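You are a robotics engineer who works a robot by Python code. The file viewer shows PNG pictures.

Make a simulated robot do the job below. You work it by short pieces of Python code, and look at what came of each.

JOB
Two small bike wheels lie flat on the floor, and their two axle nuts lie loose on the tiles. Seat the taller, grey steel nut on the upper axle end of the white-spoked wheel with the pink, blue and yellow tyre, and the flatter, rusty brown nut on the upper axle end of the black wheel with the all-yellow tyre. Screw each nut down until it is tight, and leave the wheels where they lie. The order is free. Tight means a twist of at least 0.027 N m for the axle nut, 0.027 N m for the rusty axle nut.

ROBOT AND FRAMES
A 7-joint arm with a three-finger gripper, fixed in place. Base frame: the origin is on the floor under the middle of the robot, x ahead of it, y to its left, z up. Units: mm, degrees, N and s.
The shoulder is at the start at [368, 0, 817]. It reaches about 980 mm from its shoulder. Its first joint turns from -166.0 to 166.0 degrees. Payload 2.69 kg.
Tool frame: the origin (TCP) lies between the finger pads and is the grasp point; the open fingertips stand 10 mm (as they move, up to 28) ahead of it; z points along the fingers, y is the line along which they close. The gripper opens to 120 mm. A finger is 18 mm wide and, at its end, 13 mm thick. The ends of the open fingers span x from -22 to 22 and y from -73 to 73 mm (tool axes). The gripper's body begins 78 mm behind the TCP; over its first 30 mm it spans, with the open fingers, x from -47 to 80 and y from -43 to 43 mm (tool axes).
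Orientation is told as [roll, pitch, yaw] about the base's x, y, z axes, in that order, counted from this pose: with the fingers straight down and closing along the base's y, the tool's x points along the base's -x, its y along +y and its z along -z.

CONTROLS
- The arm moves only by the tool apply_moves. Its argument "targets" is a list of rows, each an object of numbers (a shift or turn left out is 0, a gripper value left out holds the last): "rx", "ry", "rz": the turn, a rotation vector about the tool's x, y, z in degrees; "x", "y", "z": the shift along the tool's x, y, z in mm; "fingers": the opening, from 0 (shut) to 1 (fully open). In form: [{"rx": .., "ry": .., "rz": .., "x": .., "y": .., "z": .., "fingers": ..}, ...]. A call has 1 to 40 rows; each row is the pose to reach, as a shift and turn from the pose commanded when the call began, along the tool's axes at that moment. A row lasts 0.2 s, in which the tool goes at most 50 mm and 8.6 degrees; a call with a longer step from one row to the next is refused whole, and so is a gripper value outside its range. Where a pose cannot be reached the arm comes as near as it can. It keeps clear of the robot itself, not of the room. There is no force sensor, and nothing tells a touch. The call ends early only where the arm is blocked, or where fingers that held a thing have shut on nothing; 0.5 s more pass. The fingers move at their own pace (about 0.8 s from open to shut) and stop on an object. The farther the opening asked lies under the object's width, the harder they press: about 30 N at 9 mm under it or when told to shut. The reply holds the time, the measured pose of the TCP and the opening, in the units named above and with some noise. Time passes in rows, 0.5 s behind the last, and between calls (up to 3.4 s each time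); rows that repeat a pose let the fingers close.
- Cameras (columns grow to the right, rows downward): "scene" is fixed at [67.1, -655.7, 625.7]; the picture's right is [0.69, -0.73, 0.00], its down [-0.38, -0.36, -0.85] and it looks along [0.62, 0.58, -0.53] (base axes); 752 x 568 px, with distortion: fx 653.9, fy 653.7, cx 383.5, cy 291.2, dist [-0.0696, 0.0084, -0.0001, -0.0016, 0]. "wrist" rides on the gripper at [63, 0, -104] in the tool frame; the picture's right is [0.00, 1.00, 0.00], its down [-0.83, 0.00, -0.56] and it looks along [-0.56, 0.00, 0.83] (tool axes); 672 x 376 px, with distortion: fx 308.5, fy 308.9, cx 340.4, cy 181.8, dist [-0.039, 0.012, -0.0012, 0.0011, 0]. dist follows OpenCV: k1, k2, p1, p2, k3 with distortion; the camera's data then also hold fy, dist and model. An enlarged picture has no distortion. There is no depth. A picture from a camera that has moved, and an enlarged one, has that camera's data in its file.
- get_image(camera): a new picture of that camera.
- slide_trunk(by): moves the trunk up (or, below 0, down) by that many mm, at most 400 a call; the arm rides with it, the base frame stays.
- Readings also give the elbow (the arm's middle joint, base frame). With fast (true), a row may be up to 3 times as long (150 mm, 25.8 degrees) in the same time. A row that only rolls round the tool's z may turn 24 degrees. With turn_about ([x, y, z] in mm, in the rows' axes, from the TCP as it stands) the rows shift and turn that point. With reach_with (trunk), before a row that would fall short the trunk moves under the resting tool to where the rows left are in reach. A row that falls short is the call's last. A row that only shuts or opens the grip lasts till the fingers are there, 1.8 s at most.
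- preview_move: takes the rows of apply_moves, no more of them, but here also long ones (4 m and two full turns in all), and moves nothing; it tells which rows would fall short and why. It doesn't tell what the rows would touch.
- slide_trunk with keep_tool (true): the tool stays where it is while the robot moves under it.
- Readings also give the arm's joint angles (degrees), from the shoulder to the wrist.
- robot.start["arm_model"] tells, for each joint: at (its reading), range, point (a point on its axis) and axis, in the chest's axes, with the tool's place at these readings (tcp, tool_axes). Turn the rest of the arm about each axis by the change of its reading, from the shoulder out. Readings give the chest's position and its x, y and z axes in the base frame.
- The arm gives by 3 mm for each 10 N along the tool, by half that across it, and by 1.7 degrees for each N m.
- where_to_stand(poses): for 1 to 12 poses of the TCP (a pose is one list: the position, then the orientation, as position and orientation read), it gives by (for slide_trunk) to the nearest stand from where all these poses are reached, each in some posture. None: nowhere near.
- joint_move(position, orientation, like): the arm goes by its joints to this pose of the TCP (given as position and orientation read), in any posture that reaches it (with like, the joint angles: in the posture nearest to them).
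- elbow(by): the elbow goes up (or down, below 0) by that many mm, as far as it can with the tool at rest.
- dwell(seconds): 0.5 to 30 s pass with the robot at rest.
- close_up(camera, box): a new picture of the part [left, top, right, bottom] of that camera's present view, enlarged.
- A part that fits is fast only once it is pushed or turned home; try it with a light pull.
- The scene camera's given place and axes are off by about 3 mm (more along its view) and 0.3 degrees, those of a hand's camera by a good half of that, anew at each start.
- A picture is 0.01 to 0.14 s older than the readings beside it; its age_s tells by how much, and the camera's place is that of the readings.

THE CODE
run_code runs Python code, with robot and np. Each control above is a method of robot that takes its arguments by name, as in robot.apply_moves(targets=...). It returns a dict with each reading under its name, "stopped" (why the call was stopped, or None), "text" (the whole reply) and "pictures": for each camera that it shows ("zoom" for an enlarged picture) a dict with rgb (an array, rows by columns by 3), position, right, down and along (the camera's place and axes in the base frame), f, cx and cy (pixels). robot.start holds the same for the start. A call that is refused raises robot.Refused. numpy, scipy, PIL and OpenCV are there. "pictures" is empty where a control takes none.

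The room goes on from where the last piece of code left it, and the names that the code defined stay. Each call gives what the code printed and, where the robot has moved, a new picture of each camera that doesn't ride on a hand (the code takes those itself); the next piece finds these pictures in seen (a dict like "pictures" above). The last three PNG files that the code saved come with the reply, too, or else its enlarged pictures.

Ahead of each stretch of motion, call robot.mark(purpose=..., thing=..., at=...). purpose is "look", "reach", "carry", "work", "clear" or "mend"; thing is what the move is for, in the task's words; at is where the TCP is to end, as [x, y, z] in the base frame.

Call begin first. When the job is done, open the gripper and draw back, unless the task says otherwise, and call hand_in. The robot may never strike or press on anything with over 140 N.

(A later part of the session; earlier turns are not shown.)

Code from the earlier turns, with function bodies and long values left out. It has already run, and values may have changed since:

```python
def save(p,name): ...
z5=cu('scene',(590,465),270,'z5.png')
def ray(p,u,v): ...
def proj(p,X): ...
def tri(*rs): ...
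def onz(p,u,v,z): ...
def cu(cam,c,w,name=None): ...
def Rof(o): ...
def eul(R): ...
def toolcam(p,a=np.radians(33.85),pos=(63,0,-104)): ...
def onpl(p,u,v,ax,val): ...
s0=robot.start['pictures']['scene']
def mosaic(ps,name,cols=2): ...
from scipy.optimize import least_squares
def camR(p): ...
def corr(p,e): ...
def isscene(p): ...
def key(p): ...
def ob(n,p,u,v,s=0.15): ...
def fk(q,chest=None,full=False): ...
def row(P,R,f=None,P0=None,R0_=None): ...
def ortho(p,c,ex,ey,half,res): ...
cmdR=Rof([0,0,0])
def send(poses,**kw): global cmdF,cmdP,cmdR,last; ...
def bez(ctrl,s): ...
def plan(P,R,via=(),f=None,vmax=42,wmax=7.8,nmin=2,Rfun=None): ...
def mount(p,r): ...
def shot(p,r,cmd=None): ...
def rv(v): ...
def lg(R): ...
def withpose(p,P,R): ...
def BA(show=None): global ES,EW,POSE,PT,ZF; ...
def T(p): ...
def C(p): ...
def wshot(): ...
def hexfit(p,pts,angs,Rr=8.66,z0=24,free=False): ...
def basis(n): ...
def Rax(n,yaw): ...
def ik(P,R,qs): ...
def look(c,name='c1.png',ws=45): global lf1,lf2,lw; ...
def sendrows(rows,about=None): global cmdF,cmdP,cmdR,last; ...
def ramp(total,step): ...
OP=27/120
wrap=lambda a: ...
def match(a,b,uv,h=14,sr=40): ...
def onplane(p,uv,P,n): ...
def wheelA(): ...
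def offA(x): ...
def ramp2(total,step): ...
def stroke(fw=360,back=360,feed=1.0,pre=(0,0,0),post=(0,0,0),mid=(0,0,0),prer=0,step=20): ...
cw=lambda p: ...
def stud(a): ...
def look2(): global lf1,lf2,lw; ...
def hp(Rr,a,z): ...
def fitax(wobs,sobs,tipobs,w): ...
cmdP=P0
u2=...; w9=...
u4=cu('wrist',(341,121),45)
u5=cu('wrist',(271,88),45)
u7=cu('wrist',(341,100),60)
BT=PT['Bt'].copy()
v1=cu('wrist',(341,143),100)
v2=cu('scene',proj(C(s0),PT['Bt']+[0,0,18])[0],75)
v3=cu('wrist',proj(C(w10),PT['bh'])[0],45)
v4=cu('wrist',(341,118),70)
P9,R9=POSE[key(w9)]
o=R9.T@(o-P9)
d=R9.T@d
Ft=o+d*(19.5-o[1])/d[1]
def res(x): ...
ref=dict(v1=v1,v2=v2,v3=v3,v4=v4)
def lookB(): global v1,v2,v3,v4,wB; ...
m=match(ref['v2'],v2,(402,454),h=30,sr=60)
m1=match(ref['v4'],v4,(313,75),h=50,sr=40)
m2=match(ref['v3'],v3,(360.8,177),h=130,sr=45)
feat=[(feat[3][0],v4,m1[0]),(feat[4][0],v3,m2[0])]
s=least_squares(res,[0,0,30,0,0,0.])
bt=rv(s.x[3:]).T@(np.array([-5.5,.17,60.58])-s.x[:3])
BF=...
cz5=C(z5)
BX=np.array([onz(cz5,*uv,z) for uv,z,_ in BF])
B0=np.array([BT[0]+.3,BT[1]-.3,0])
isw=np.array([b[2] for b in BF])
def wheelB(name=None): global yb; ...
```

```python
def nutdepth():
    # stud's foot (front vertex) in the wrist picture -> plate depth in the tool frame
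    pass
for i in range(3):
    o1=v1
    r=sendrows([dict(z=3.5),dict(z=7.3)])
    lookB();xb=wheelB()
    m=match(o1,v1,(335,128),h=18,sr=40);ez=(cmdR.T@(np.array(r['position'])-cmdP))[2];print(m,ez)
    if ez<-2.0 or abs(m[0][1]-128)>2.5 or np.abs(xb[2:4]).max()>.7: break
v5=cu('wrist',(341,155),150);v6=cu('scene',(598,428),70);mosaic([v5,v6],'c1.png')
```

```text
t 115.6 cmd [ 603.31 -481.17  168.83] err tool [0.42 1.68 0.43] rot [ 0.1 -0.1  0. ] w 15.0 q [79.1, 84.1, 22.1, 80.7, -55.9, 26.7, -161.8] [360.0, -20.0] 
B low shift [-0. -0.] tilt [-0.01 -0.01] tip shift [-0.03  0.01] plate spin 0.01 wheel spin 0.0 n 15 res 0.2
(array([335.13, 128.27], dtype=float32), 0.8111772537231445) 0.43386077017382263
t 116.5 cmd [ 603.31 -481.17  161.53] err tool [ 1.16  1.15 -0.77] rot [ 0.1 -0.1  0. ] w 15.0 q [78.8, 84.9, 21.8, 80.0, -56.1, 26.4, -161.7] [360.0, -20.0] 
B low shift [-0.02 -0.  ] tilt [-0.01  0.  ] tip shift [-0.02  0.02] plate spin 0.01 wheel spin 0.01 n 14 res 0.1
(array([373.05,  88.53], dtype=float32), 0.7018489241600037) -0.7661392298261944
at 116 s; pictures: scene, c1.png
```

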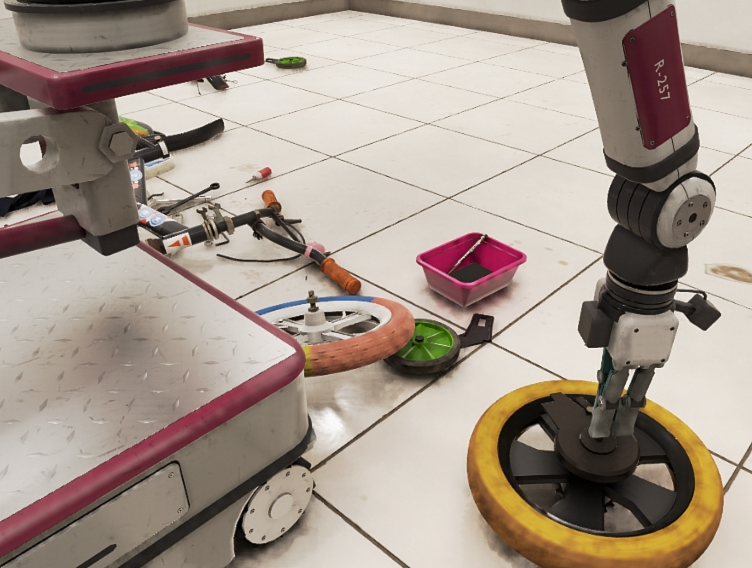

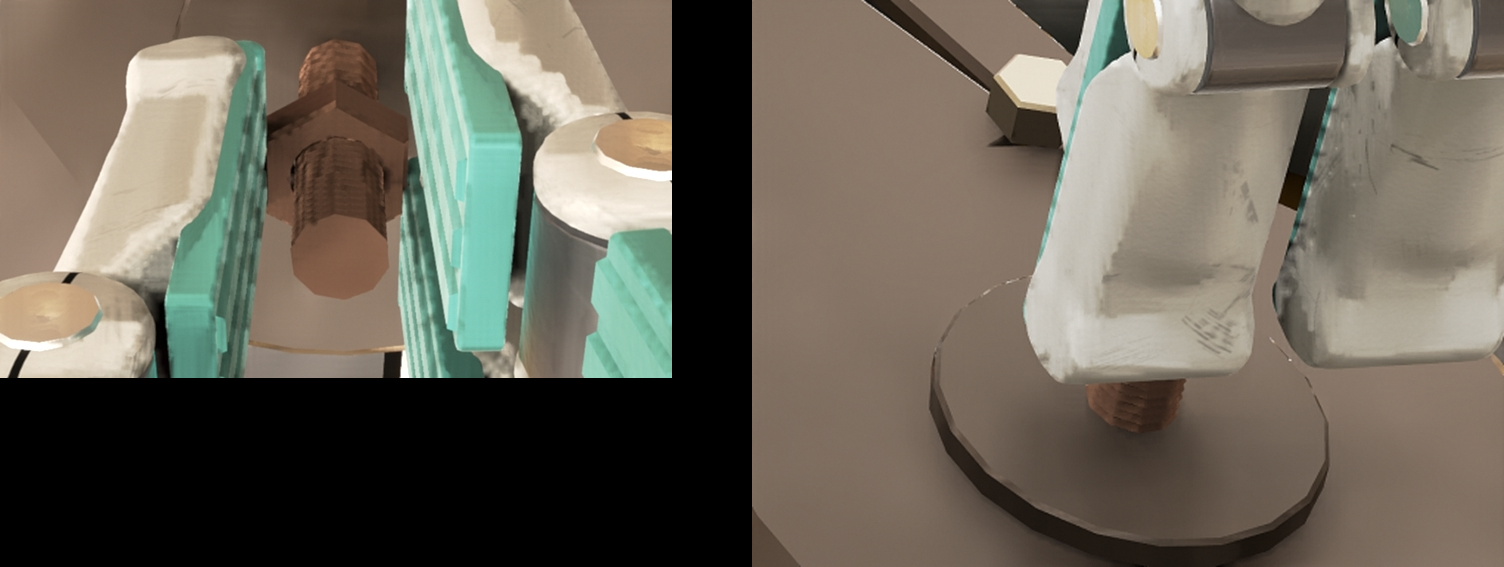

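```python
def gam(p,g=.6): return (255*(p['rgb']/255.)**g).astype(np.uint8)
v7=cu('wrist',(341,140),75);v8=cu('wrist',(341,168),60)
mosaic([gam(o1),gam(v1),gam(v7),gam(v8)],'c1.png')
```

```text
at 116 s; pictures: c1.png
```

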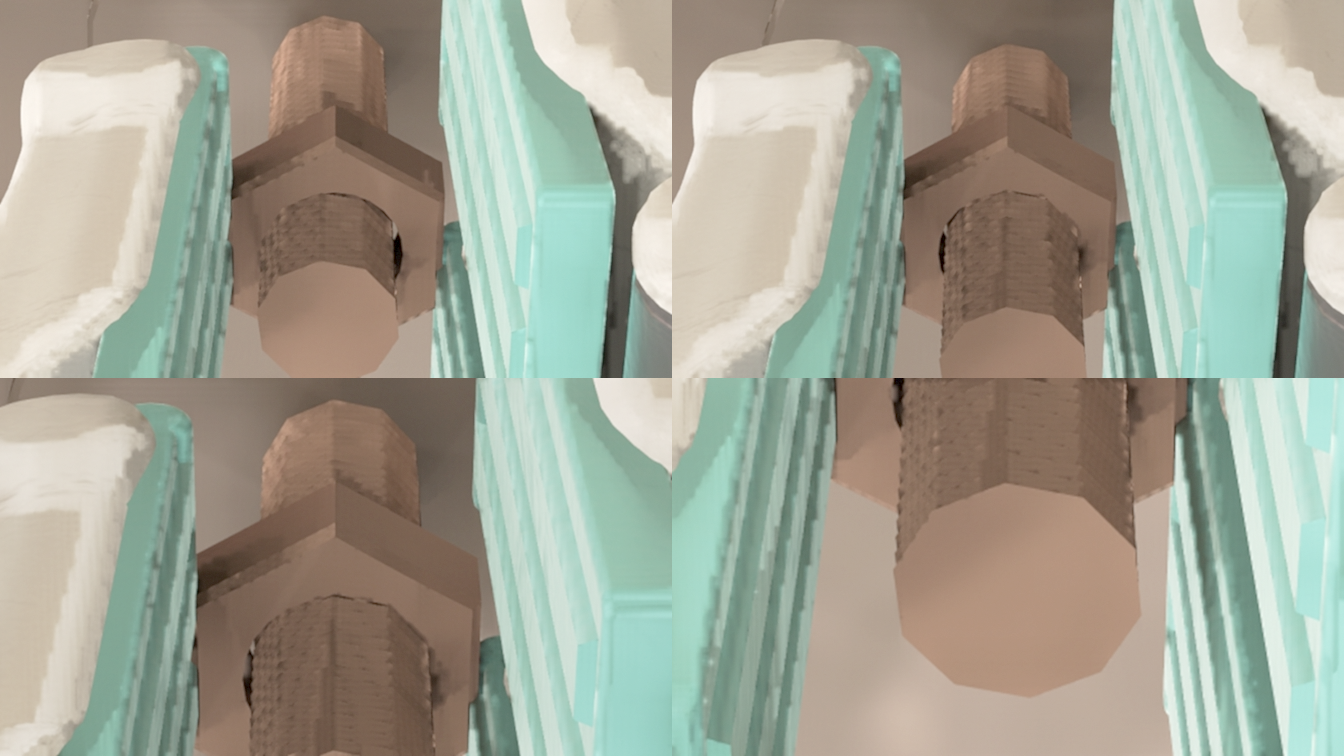

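```python
o7=v7
r=sendrows([dict(z=4.5),dict(z=8.8)])
def lookB():
    global v7,v8,v6,v5,wB
    wB=wshot();v7=cu('wrist',(341,140),75);v5=cu('wrist',(341,160),140);v6=cu('scene',(598,428),70)
    mosaic([gam(o7),gam(v7),gam(v5),gam(v6,.8)],'c1.png')
lookB();xb=wheelB()
```

```text
t 117.4 cmd [ 603.31 -481.17  152.73] err tool [ 0.4   0.76 -0.07] rot [ 0.1 -0.1  0. ] w 15.0 q [78.6, 86.3, 21.7, 78.7, -56.2, 26.3, -161.9] [360.0, -20.0] 
B low shift [-0.1  -0.09] tilt [-0.08  0.03] tip shift [-0.01  0.13] plate spin -0.05 wheel spin 0.01 n 14 res 1.1
at 117 s; pictures: scene, c1.png
```

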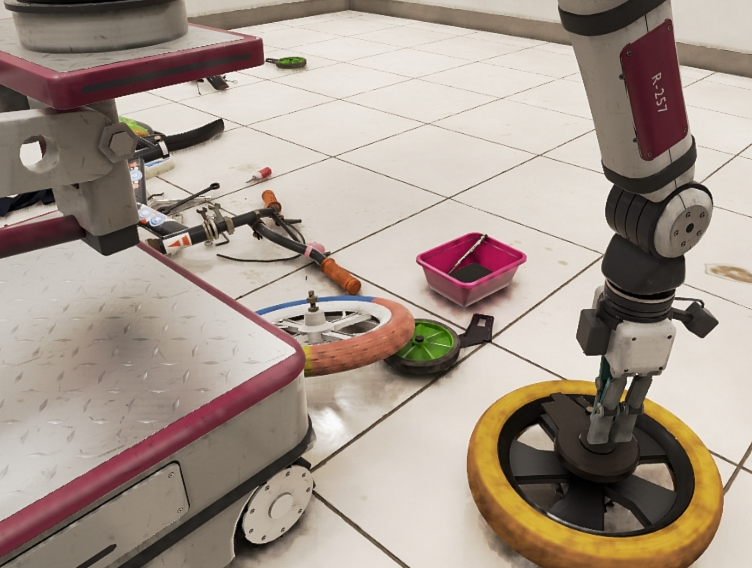

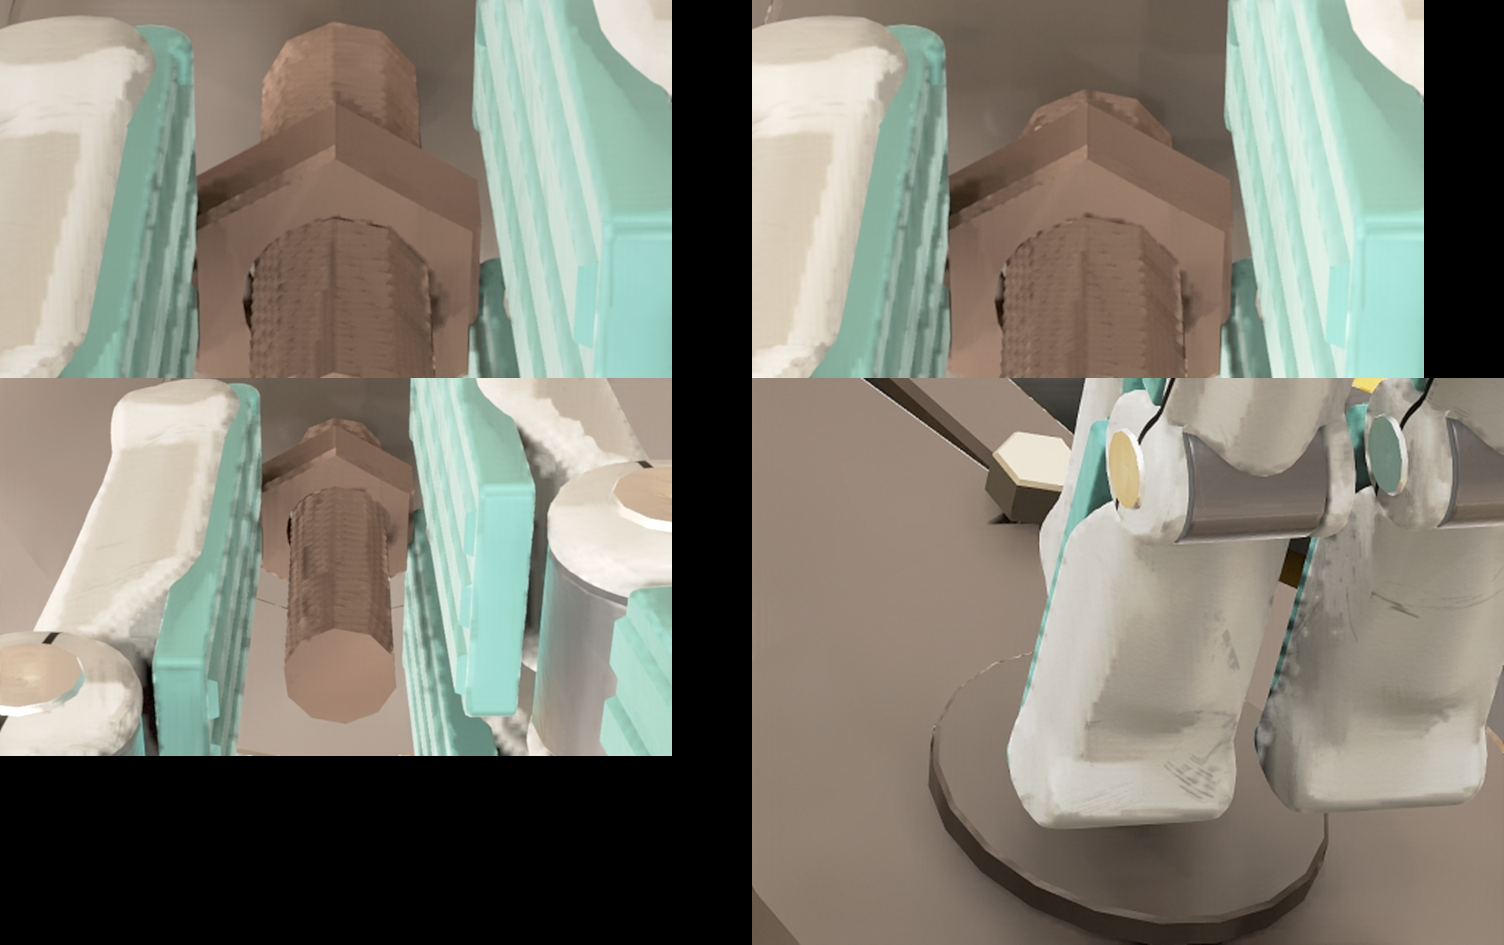

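```python
o7=v7;o6=v6;o5=v5
r=sendrows([dict(y=.2,z=4.0)])
lookB();xb=wheelB()
print(match(o6,v6,(1195-752,780-378),h=30,sr=60),(1195-752,780-378))
```

```text
t 117.9 cmd [ 603.17 -481.32  148.73] err tool [ 1.43 -1.44 -0.87] rot [ 0.1 -0.1  0. ] w 15.0 q [78.6, 86.9, 21.7, 77.9, -56.1, 26.4, -162.2] [360.0, -20.0] 
B low shift [-0.04  0.  ] tilt [-0.01  0.04] tip shift [0.06 0.03] plate spin 0.03 wheel spin 0.02 n 14 res 0.2
(array([441.73, 436.1 ], dtype=float32), 0.8757360577583313) (443, 402)
at 118 s; pictures: scene, c1.png
```

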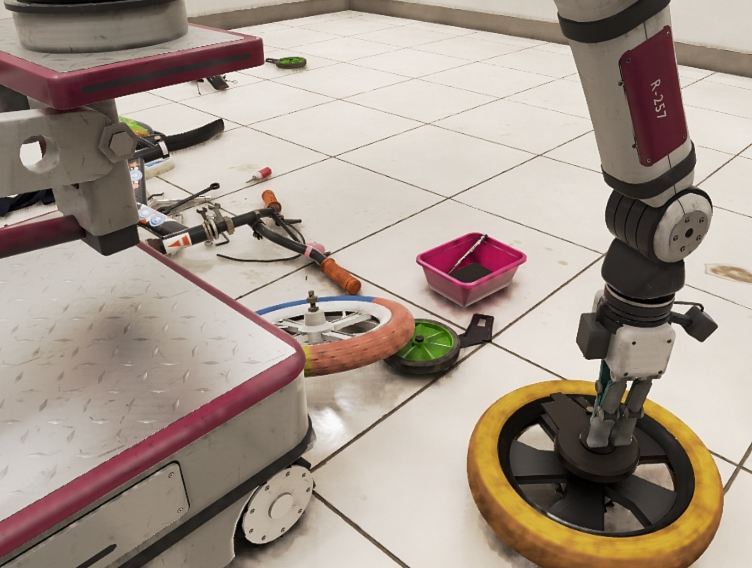

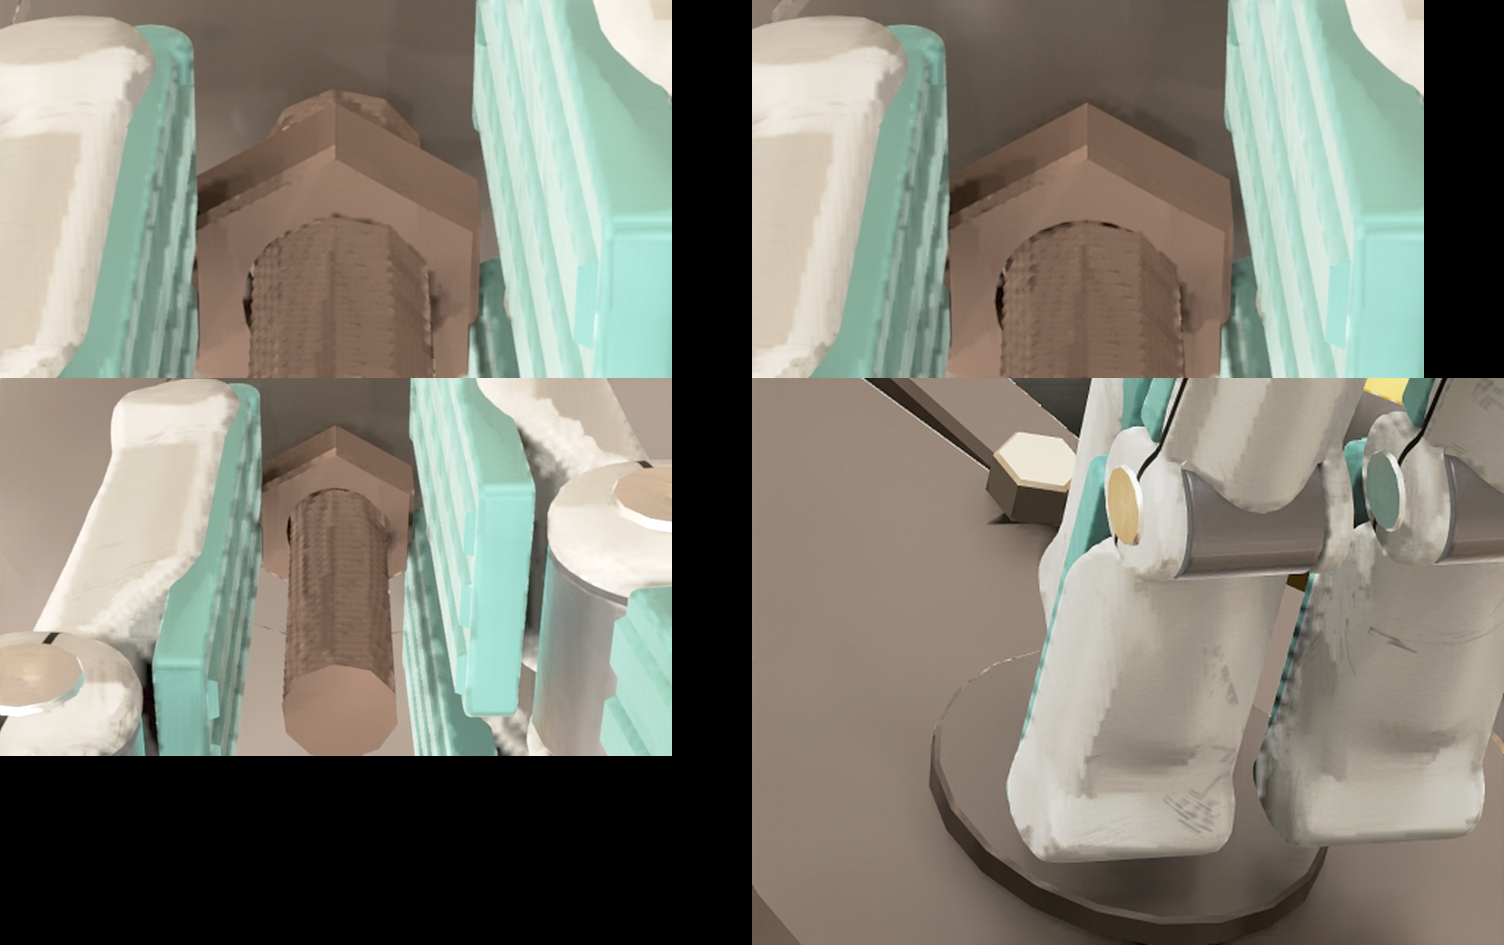

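```python
o7=v7;o6=v6;o5=v5
r=sendrows([dict(x=-.15,y=.15,z=3.0)])
lookB();xb=wheelB()
print(match(o6,v6,(441.7,436.1),h=30,sr=60))
```

```text
t 118.6 cmd [ 602.96 -481.33  145.73] err tool [ 1.25  0.58 -1.07] rot [ 0.1 -0.2  0. ] w 15.0 q [78.6, 87.2, 21.7, 77.7, -56.1, 26.5, -162.3] [360.0, -20.0] 
B low shift [-0.21  0.33] tilt [-0.07 -0.04] tip shift [-0.33  0.53] plate spin -0.01 wheel spin 0.15 n 13 res 1.3
(array([434.3 , 446.42], dtype=float32), 0.8569154143333435)
at 119 s; pictures: scene, c1.png
```

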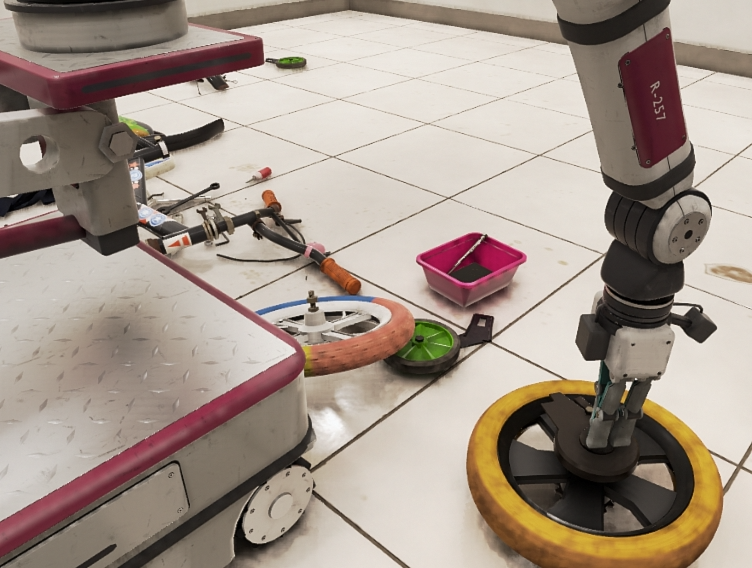

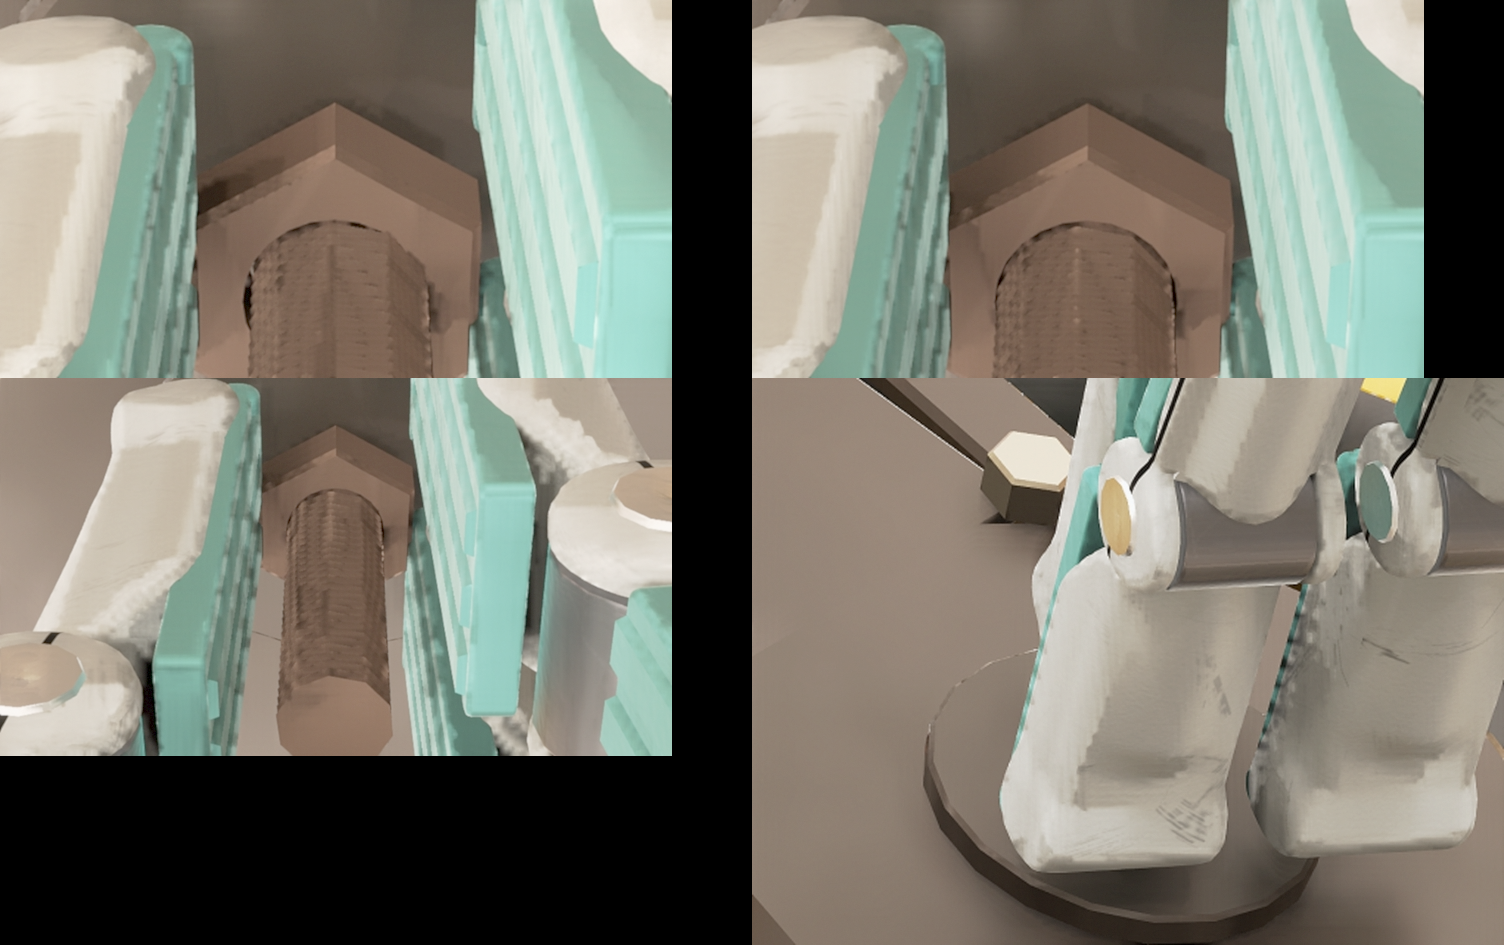

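```python
nc=np.array([-4.6,0.12,25]);engB=dict(v5=v5,v6=v6,v7=v7)
robot.mark(purpose='work',thing='rusty brown axle nut',at=[float(v) for v in cmdP-[0,0,2]])
o7=v7;o6=v6
r=sendrows([dict(rz=360*s,z=-.5*min(1,10*s)+1.0*s) for s in ramp2(360,14)],about=nc)
lookB();xb=wheelB('c2.png')
print(match(o6,v6,(434.3,446.4),h=30,sr=60))
```

```text
t 124.5 cmd [ 602.96 -481.33  145.23] err tool [ 1.26 -0.9  -0.67] rot [ 0.1 -0.1  0.1] w 15.0 q [42.4, 91.0, -32.2, 77.3, 72.5, 34.1, 111.2] [60.0, -360.0] 
B low shift [-0.16  0.51] tilt [ 0.06 -0.03] tip shift [-0.25  0.35] plate spin 0.18 wheel spin 0.26 n 14 res 1.5
(array([432.51, 452.67], dtype=float32), 0.956403911113739)
at 124 s; pictures: scene, c1.png, c2.png
```

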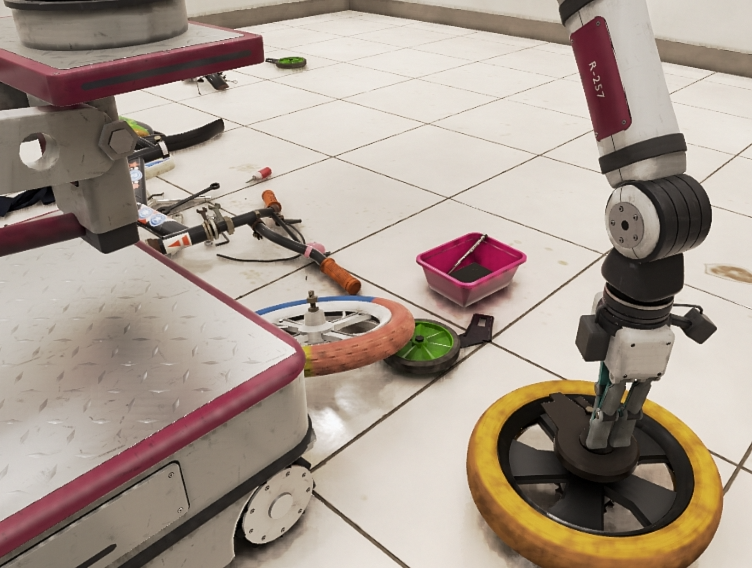

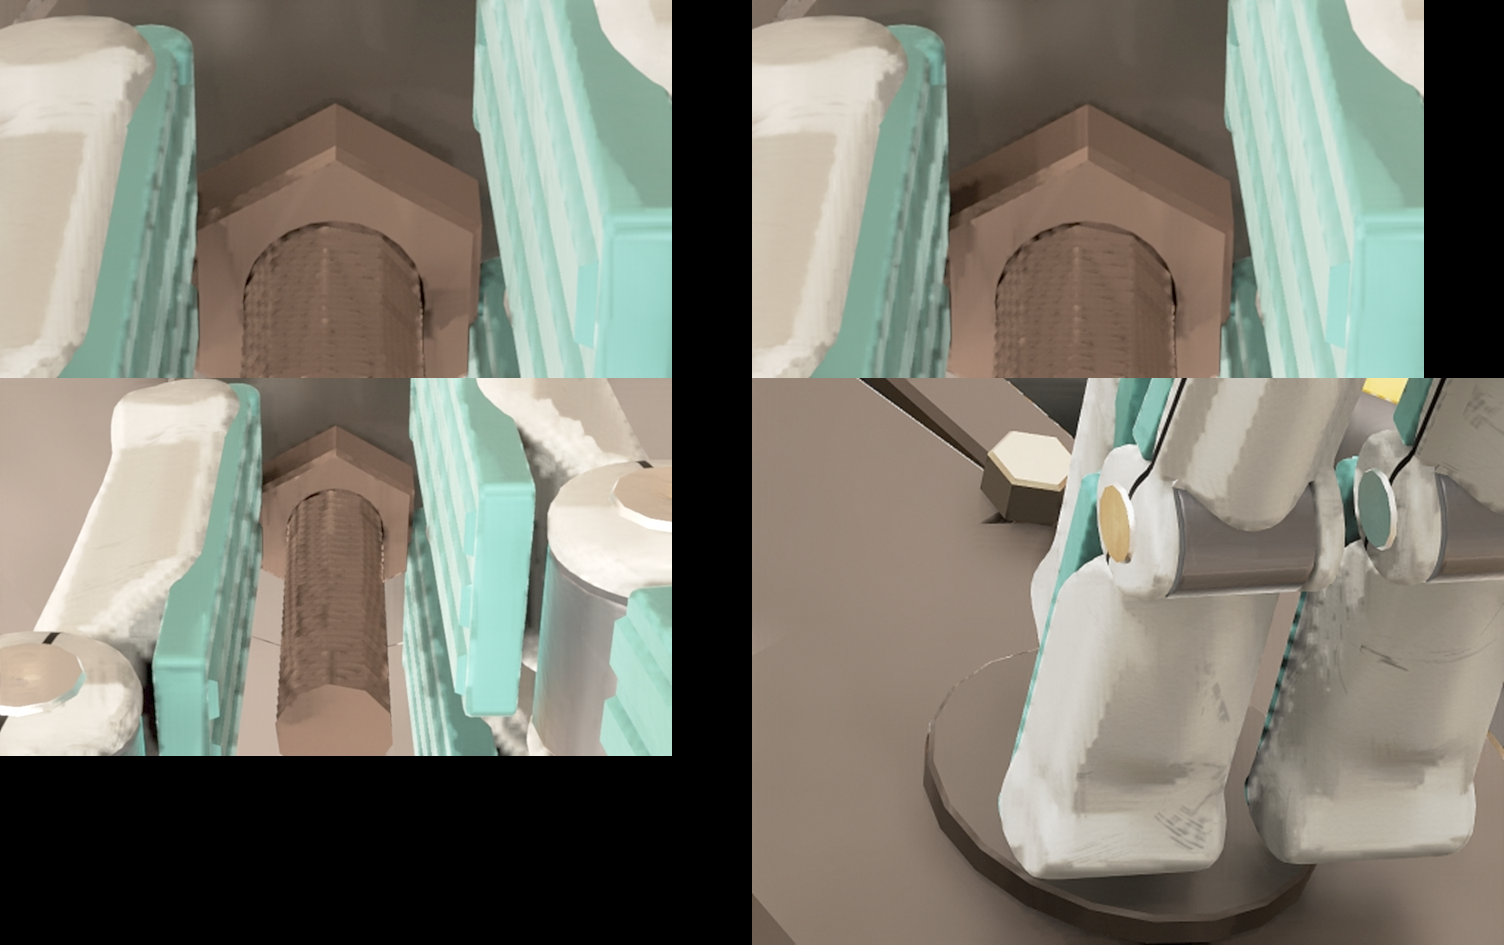

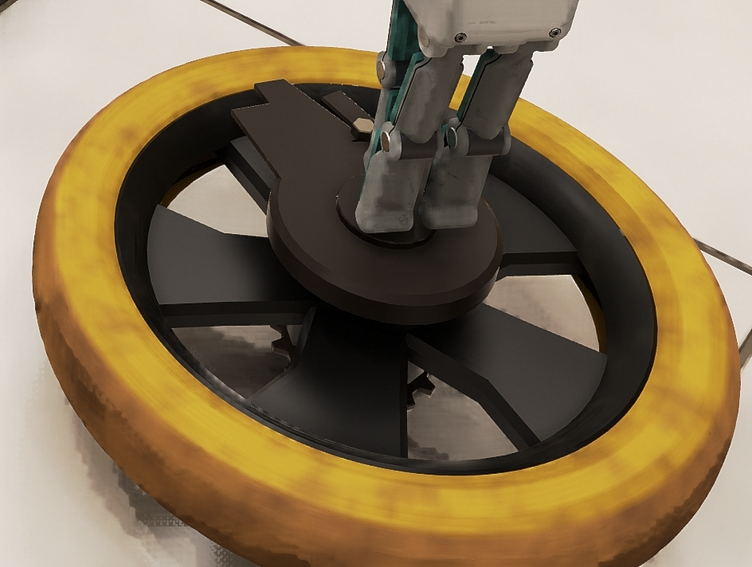

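```python
o7=v7
r=sendrows([dict(z=-1.0,fingers=12/120),dict(z=-1.0,fingers=OP)]+[dict(z=-1.0,rz=-360*s) for s in ramp(360,22.6)],about=nc)
lookB();xb=wheelB()
```

```text
t 129.0 cmd [ 602.96 -481.33  146.23] err tool [-0.09  0.44 -0.87] rot [-0.1  0.1 -0.1] w 26.3 q [78.4, 86.9, 21.4, 78.1, -56.4, 25.9, -161.8] [360.0, -20.0] 
B low shift [-0.19  0.39] tilt [ 0.05 -0.01] tip shift [-0.21  0.26] plate spin -0.01 wheel spin 0.09 n 14 res 1.8
at 129 s; pictures: scene, c1.png
```

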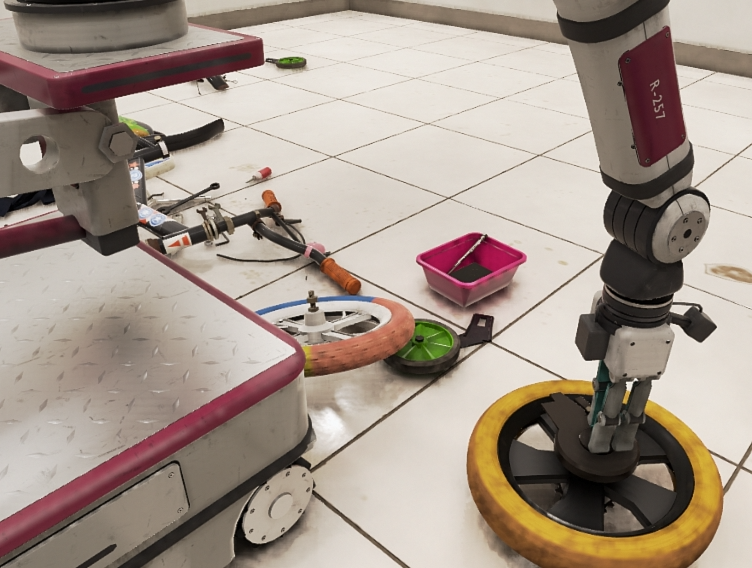

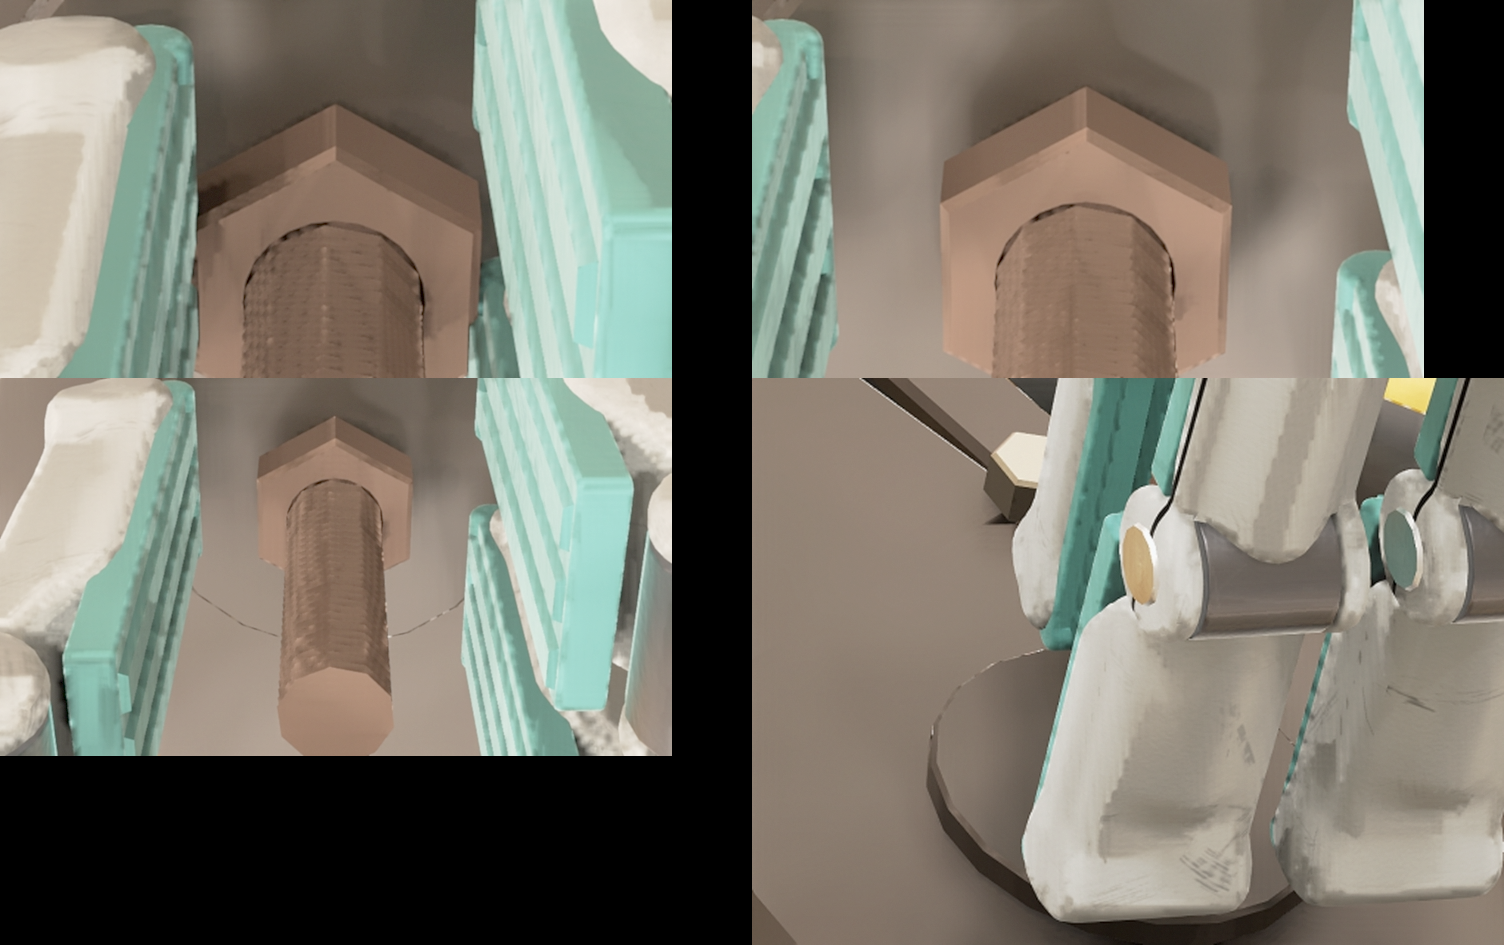

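```python
nc=np.array([-3.9,0.1,25])
r=sendrows([dict(fingers=0)]+[dict(rz=360*s,z=1.0*min(1,10*s)+1.0*s) for s in ramp2(360,15)],about=nc)
lookB();xb=wheelB();g7_=v7;g5_=v5;g6_=v6
if abs(xb[4])<3 and np.abs(xb[2:4]).max()<.6:
    o7=v7
    r=sendrows([dict(z=-1.0,fingers=12/120),dict(z=-1.0,fingers=OP)]+[dict(z=-1.0,rz=-360*s) for s in ramp(360,22.6)],about=nc)
    lookB();xb=wheelB()
mosaic([gam(engB['v5']),gam(g5_),engB['v6'],g6_],'c2.png')
```

```text
t 135.4 cmd [ 602.96 -481.33  144.23] err tool [ 2.08  2.4  -2.47] rot [ 0.1 -0.1 -0.1] w 15.0 q [42.6, 90.7, -31.9, 77.4, 71.9, 33.8, 111.3] [60.0, -360.0] 
B low shift [-0.12  0.3 ] tilt [ 0.18 -0.09] tip shift [-0.37 -0.19] plate spin 0.0 wheel spin 0.05 n 13 res 1.0
t 140.0 cmd [ 602.96 -481.33  145.23] err tool [ 2.7   1.3  -2.07] rot [ 0.1 -0.1  0. ] w 26.2 q [78.6, 87.3, 21.8, 77.4, -56.3, 26.5, -162.1] [360.0, -10.0] 
B low shift [0.2  0.44] tilt [ 0.08 -0.25] tip shift [-0.48  0.22] plate spin 0.04 wheel spin 0.14 n 13 res 1.1
at 140 s; pictures: scene, c1.png, c2.png
```

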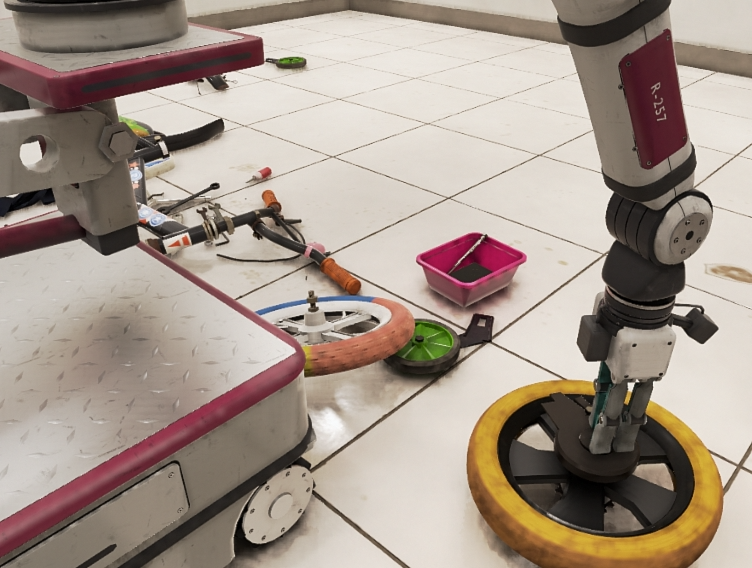

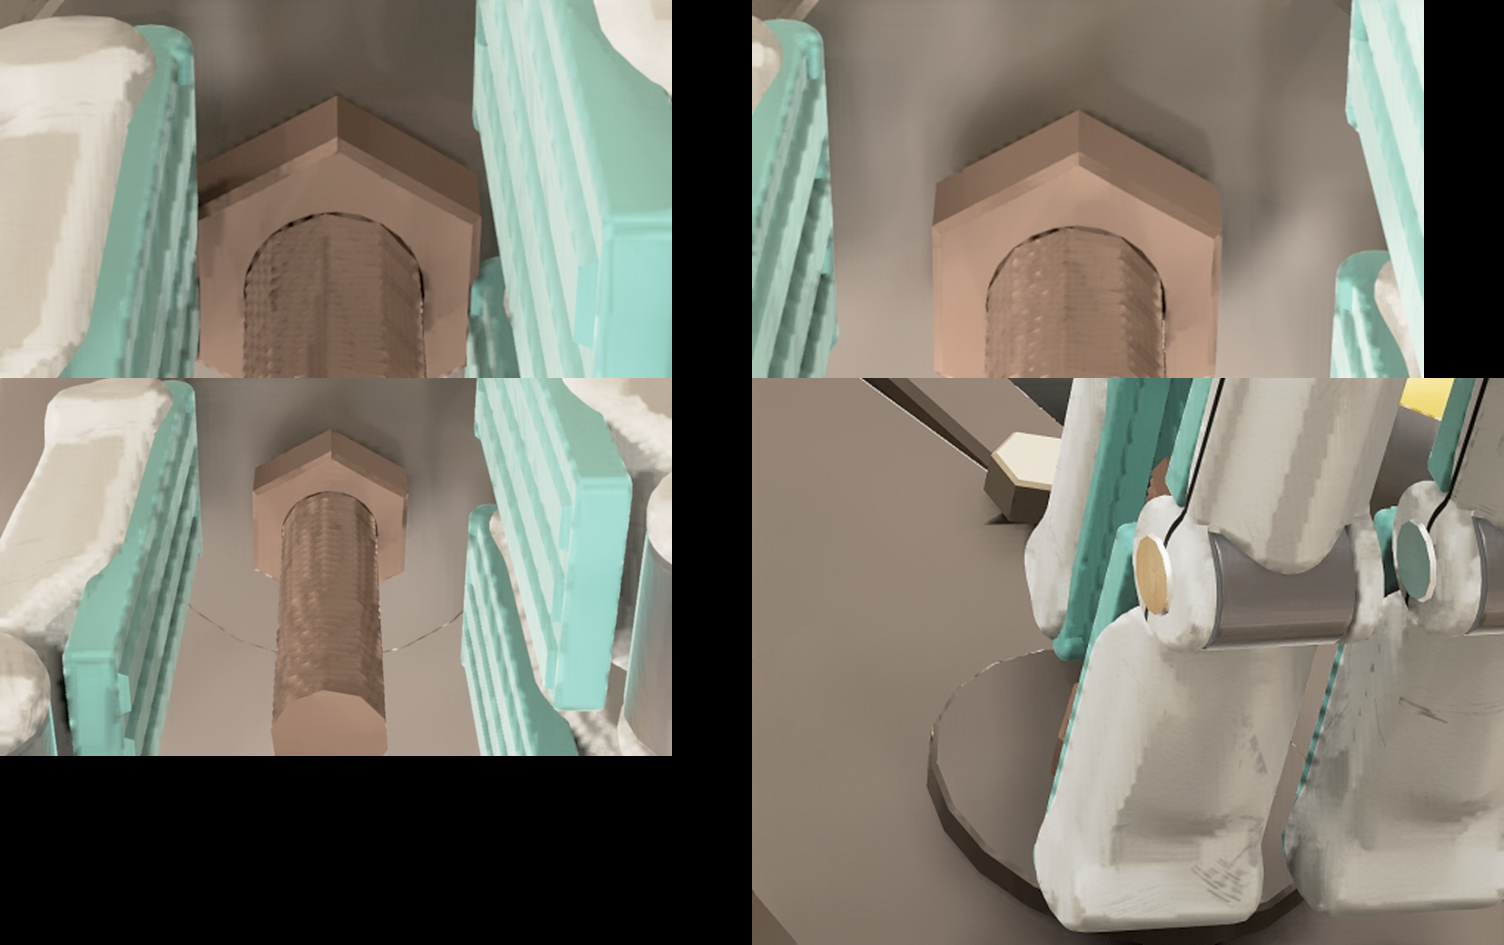

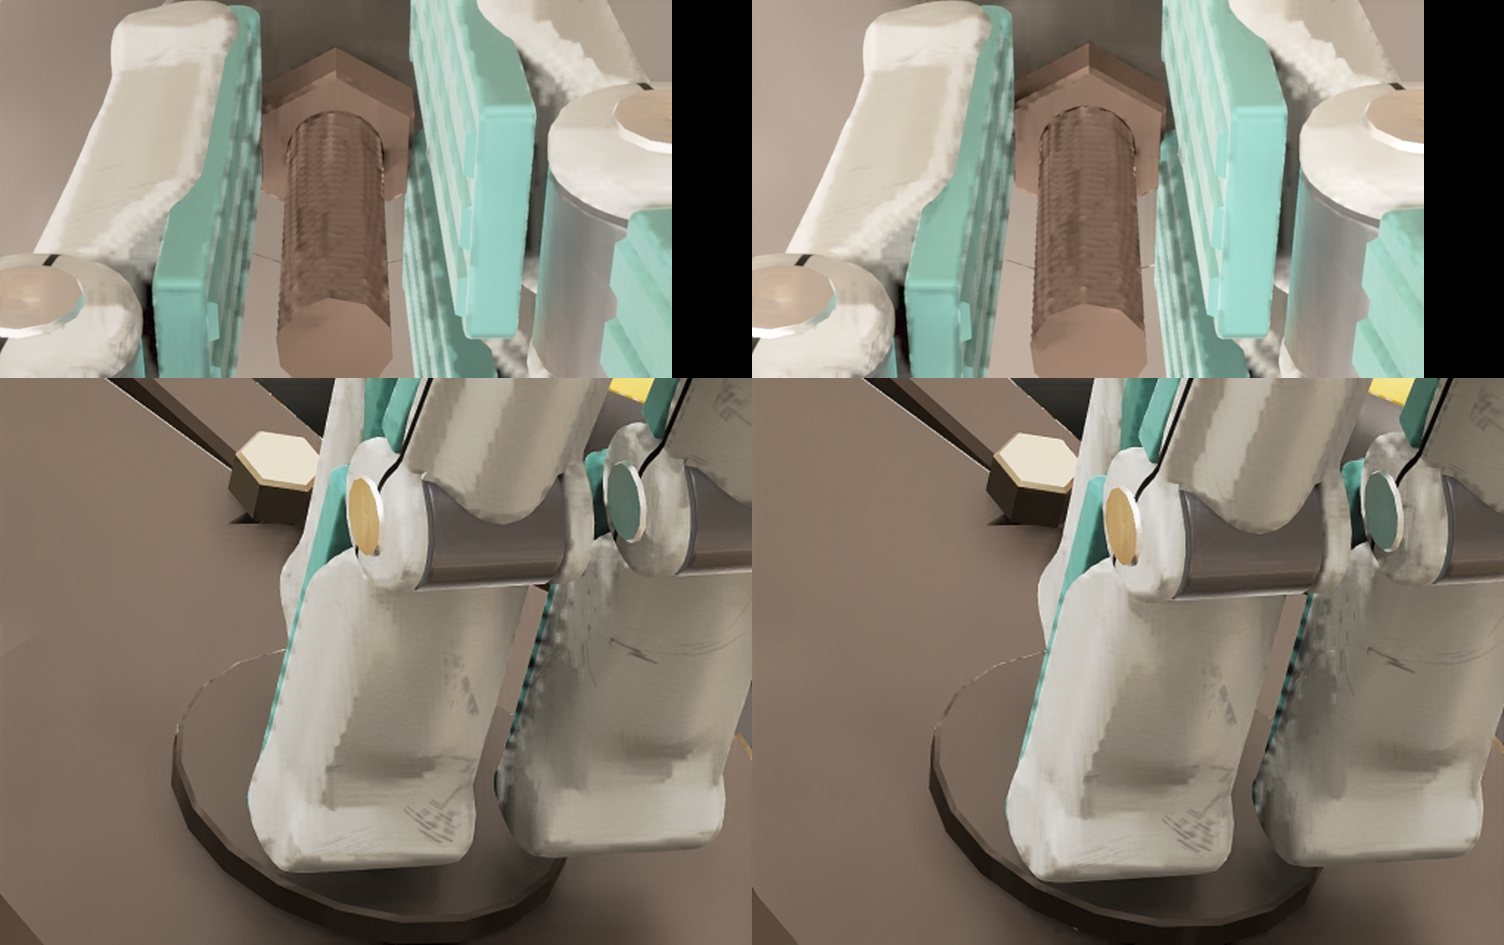

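```python
def expo(p,corner,vert,zn):
    c=onpl(T(p),*corner,2,zn+.5);x0=c[0]-8.6;t=onpl(T(p),*vert,0,x0+4.73);return x0,zn-t[2]
print(expo(engB['v5'],(335,70.5),(330,298),22.5),expo(g5_,(337,65),(331,306),23.2),expo(v5,(331,74),(326,312),23.2))
print(onpl(T(u7),329,89,0,-5.15+4.73),onpl(T(u4),324,82,0,-5.5+4.73))
```

```text
(np.float64(-4.744631061101762), np.float64(31.769105073397782)) (np.float64(-4.510915358805333), np.float64(33.899973644928394)) (np.float64(-5.435726371350141), np.float64(33.36121172175939))
[ -0.42  -0.14 100.03] [-0.77 -0.23 60.47]
at 140 s; pictures: none, as the robot has not moved
```

```python
x1=cu('wrist',(341,140),190);x2=cu('wrist',(340,100),75);x3=cu('wrist',(340,178),75);x4=cu('wrist',(340,151),75);x5=cu('wrist',(340,138),100)
mosaic([gam(x1),gam(x2),gam(x3),gam(x4),gam(x5)],'c1.png')
```

```text
at 140 s; pictures: c1.png
```

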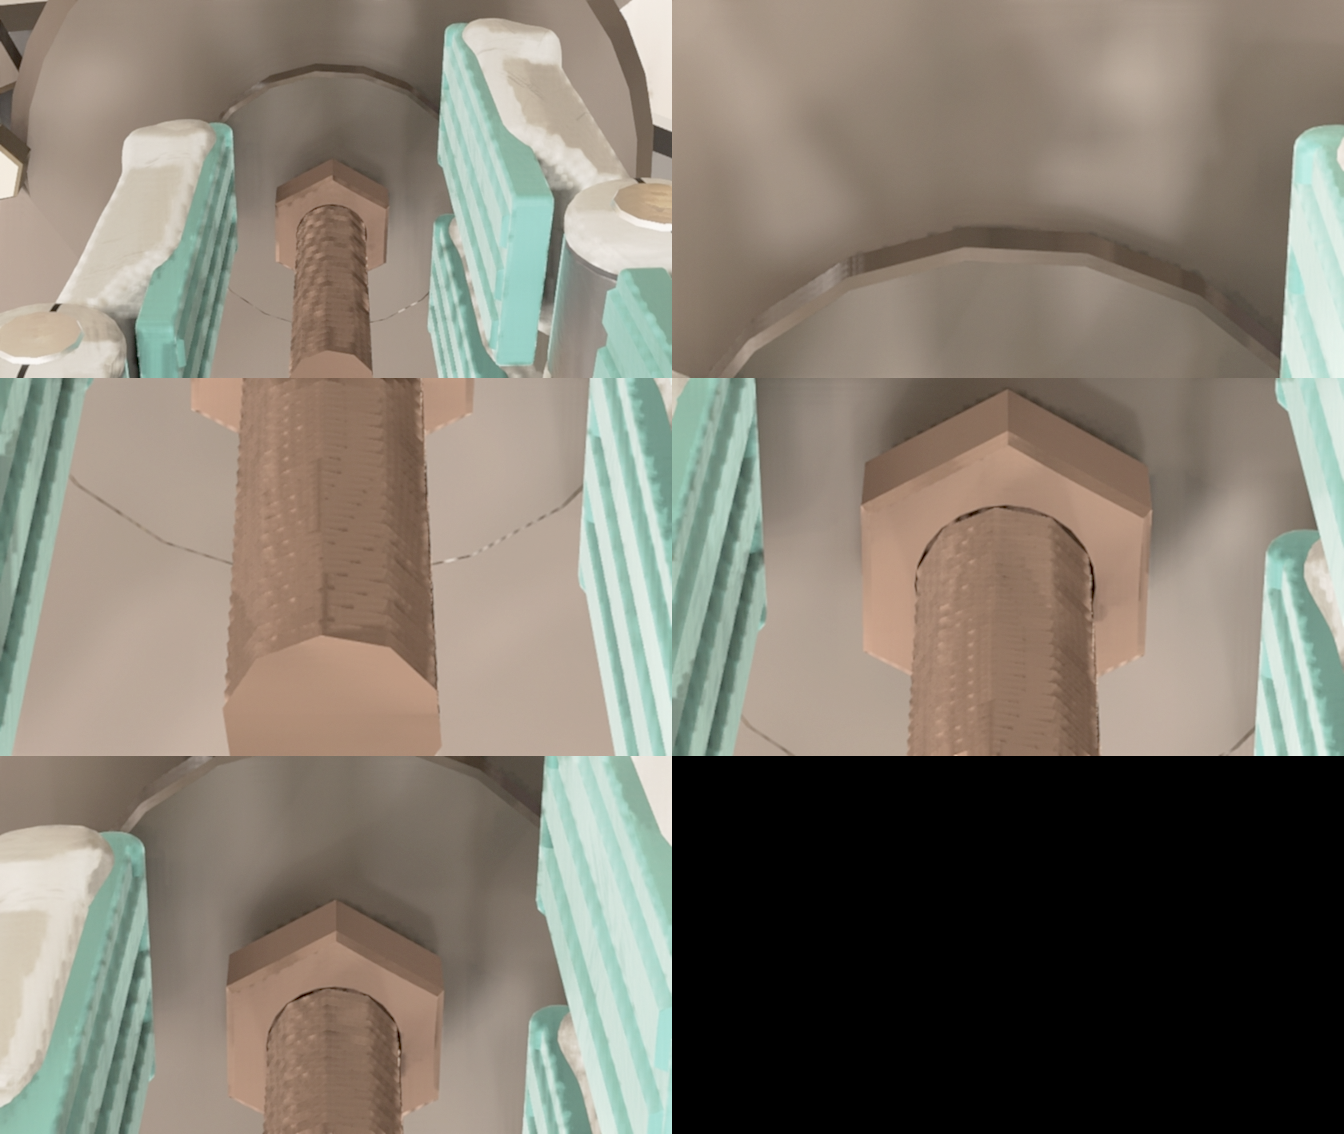

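```python
hb,_=hexfit(T(x4),[(336,53),(479,132),(473,278),(192,273),(189,127)],[0,60,120,240,300],Rr=8.61);print(hb,_)
zb=onpl(T(x4),336,11,0,hb[0]+8.61)[2];zt=onpl(T(x4),336,53,0,hb[0]+8.61)[2];print('side face',zt,zb)
dp=[(x2,(178,291)),(x2,(293,261)),(x2,(414,266)),(x2,(523,306)),(x3,(166,163)),(x3,(79,105)),(x3,(474,176)),(x3,(569,122))]
for z in np.arange(28.5,32.6,.5):
    Q=np.array([onpl(T(p),*uv,2,z)[:2] for p,uv in dp]);s=least_squares(lambda c:np.linalg.norm(Q-c[:2],axis=1)-c[2],[0,0,20.]);print(z,s.x,round(np.abs(s.fun).max(),2))
```

```text
[-5.52 -0.42 24.03  0.94] 0.7662428126479881
side face 24.03401172967952 29.073143733676773
28.5 [-4.4  -0.37 19.03] 0.03
29.0 [-4.66 -0.37 19.1 ] 0.03
29.5 [-4.92 -0.37 19.17] 0.03
30.0 [-5.18 -0.37 19.24] 0.03
30.5 [-5.43 -0.37 19.31] 0.03
31.0 [-5.69 -0.38 19.39] 0.03
31.5 [-5.95 -0.38 19.46] 0.03
32.0 [-6.21 -0.38 19.53] 0.03
32.5 [-6.46 -0.38 19.6 ] 0.03
at 140 s; pictures: none, as the robot has not moved
```

```python
nc=np.array([-5.0,0.1,25]);o7=v7
steps=[5,10]+[15]*21+[11,8,6,5,4,3,2,1]
ang=np.cumsum(steps);print(ang[-1],len(ang))
rows=[dict(x=-.5,y=-.4,z=.3),dict(x=-.5,y=-.4,z=.3,fingers=0)]
for a in ang:
    s=a/360;k=min(1,4*s)
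    rows.append(dict(x=-.5+.9*k,y=-.4+.4*k,z=.3+1.0*min(1,10*s)+min(s,1)+1.8*np.clip((a-240)/90,0,1),rz=a))
r=sendrows(rows,about=nc)
lookB();xb=wheelB('c2.png')
```

```text
370 31
t 147.1 cmd [ 602.63 -482.2   141.13] err tool [ 2.28  0.81 -5.37] rot [-0.1 -0.1  0.1] w 15.3 q [41.7, 91.6, -33.5, 77.1, 73.7, 35.0, 121.0] [50.0, -360.0] 
B low shift [-1.37 -8.66] tilt [-4.66 -1.95] tip shift [-6.68  4.02] plate spin -11.58 wheel spin -7.99 n 9 res 55.6
at 147 s; pictures: scene, c1.png, c2.png
```

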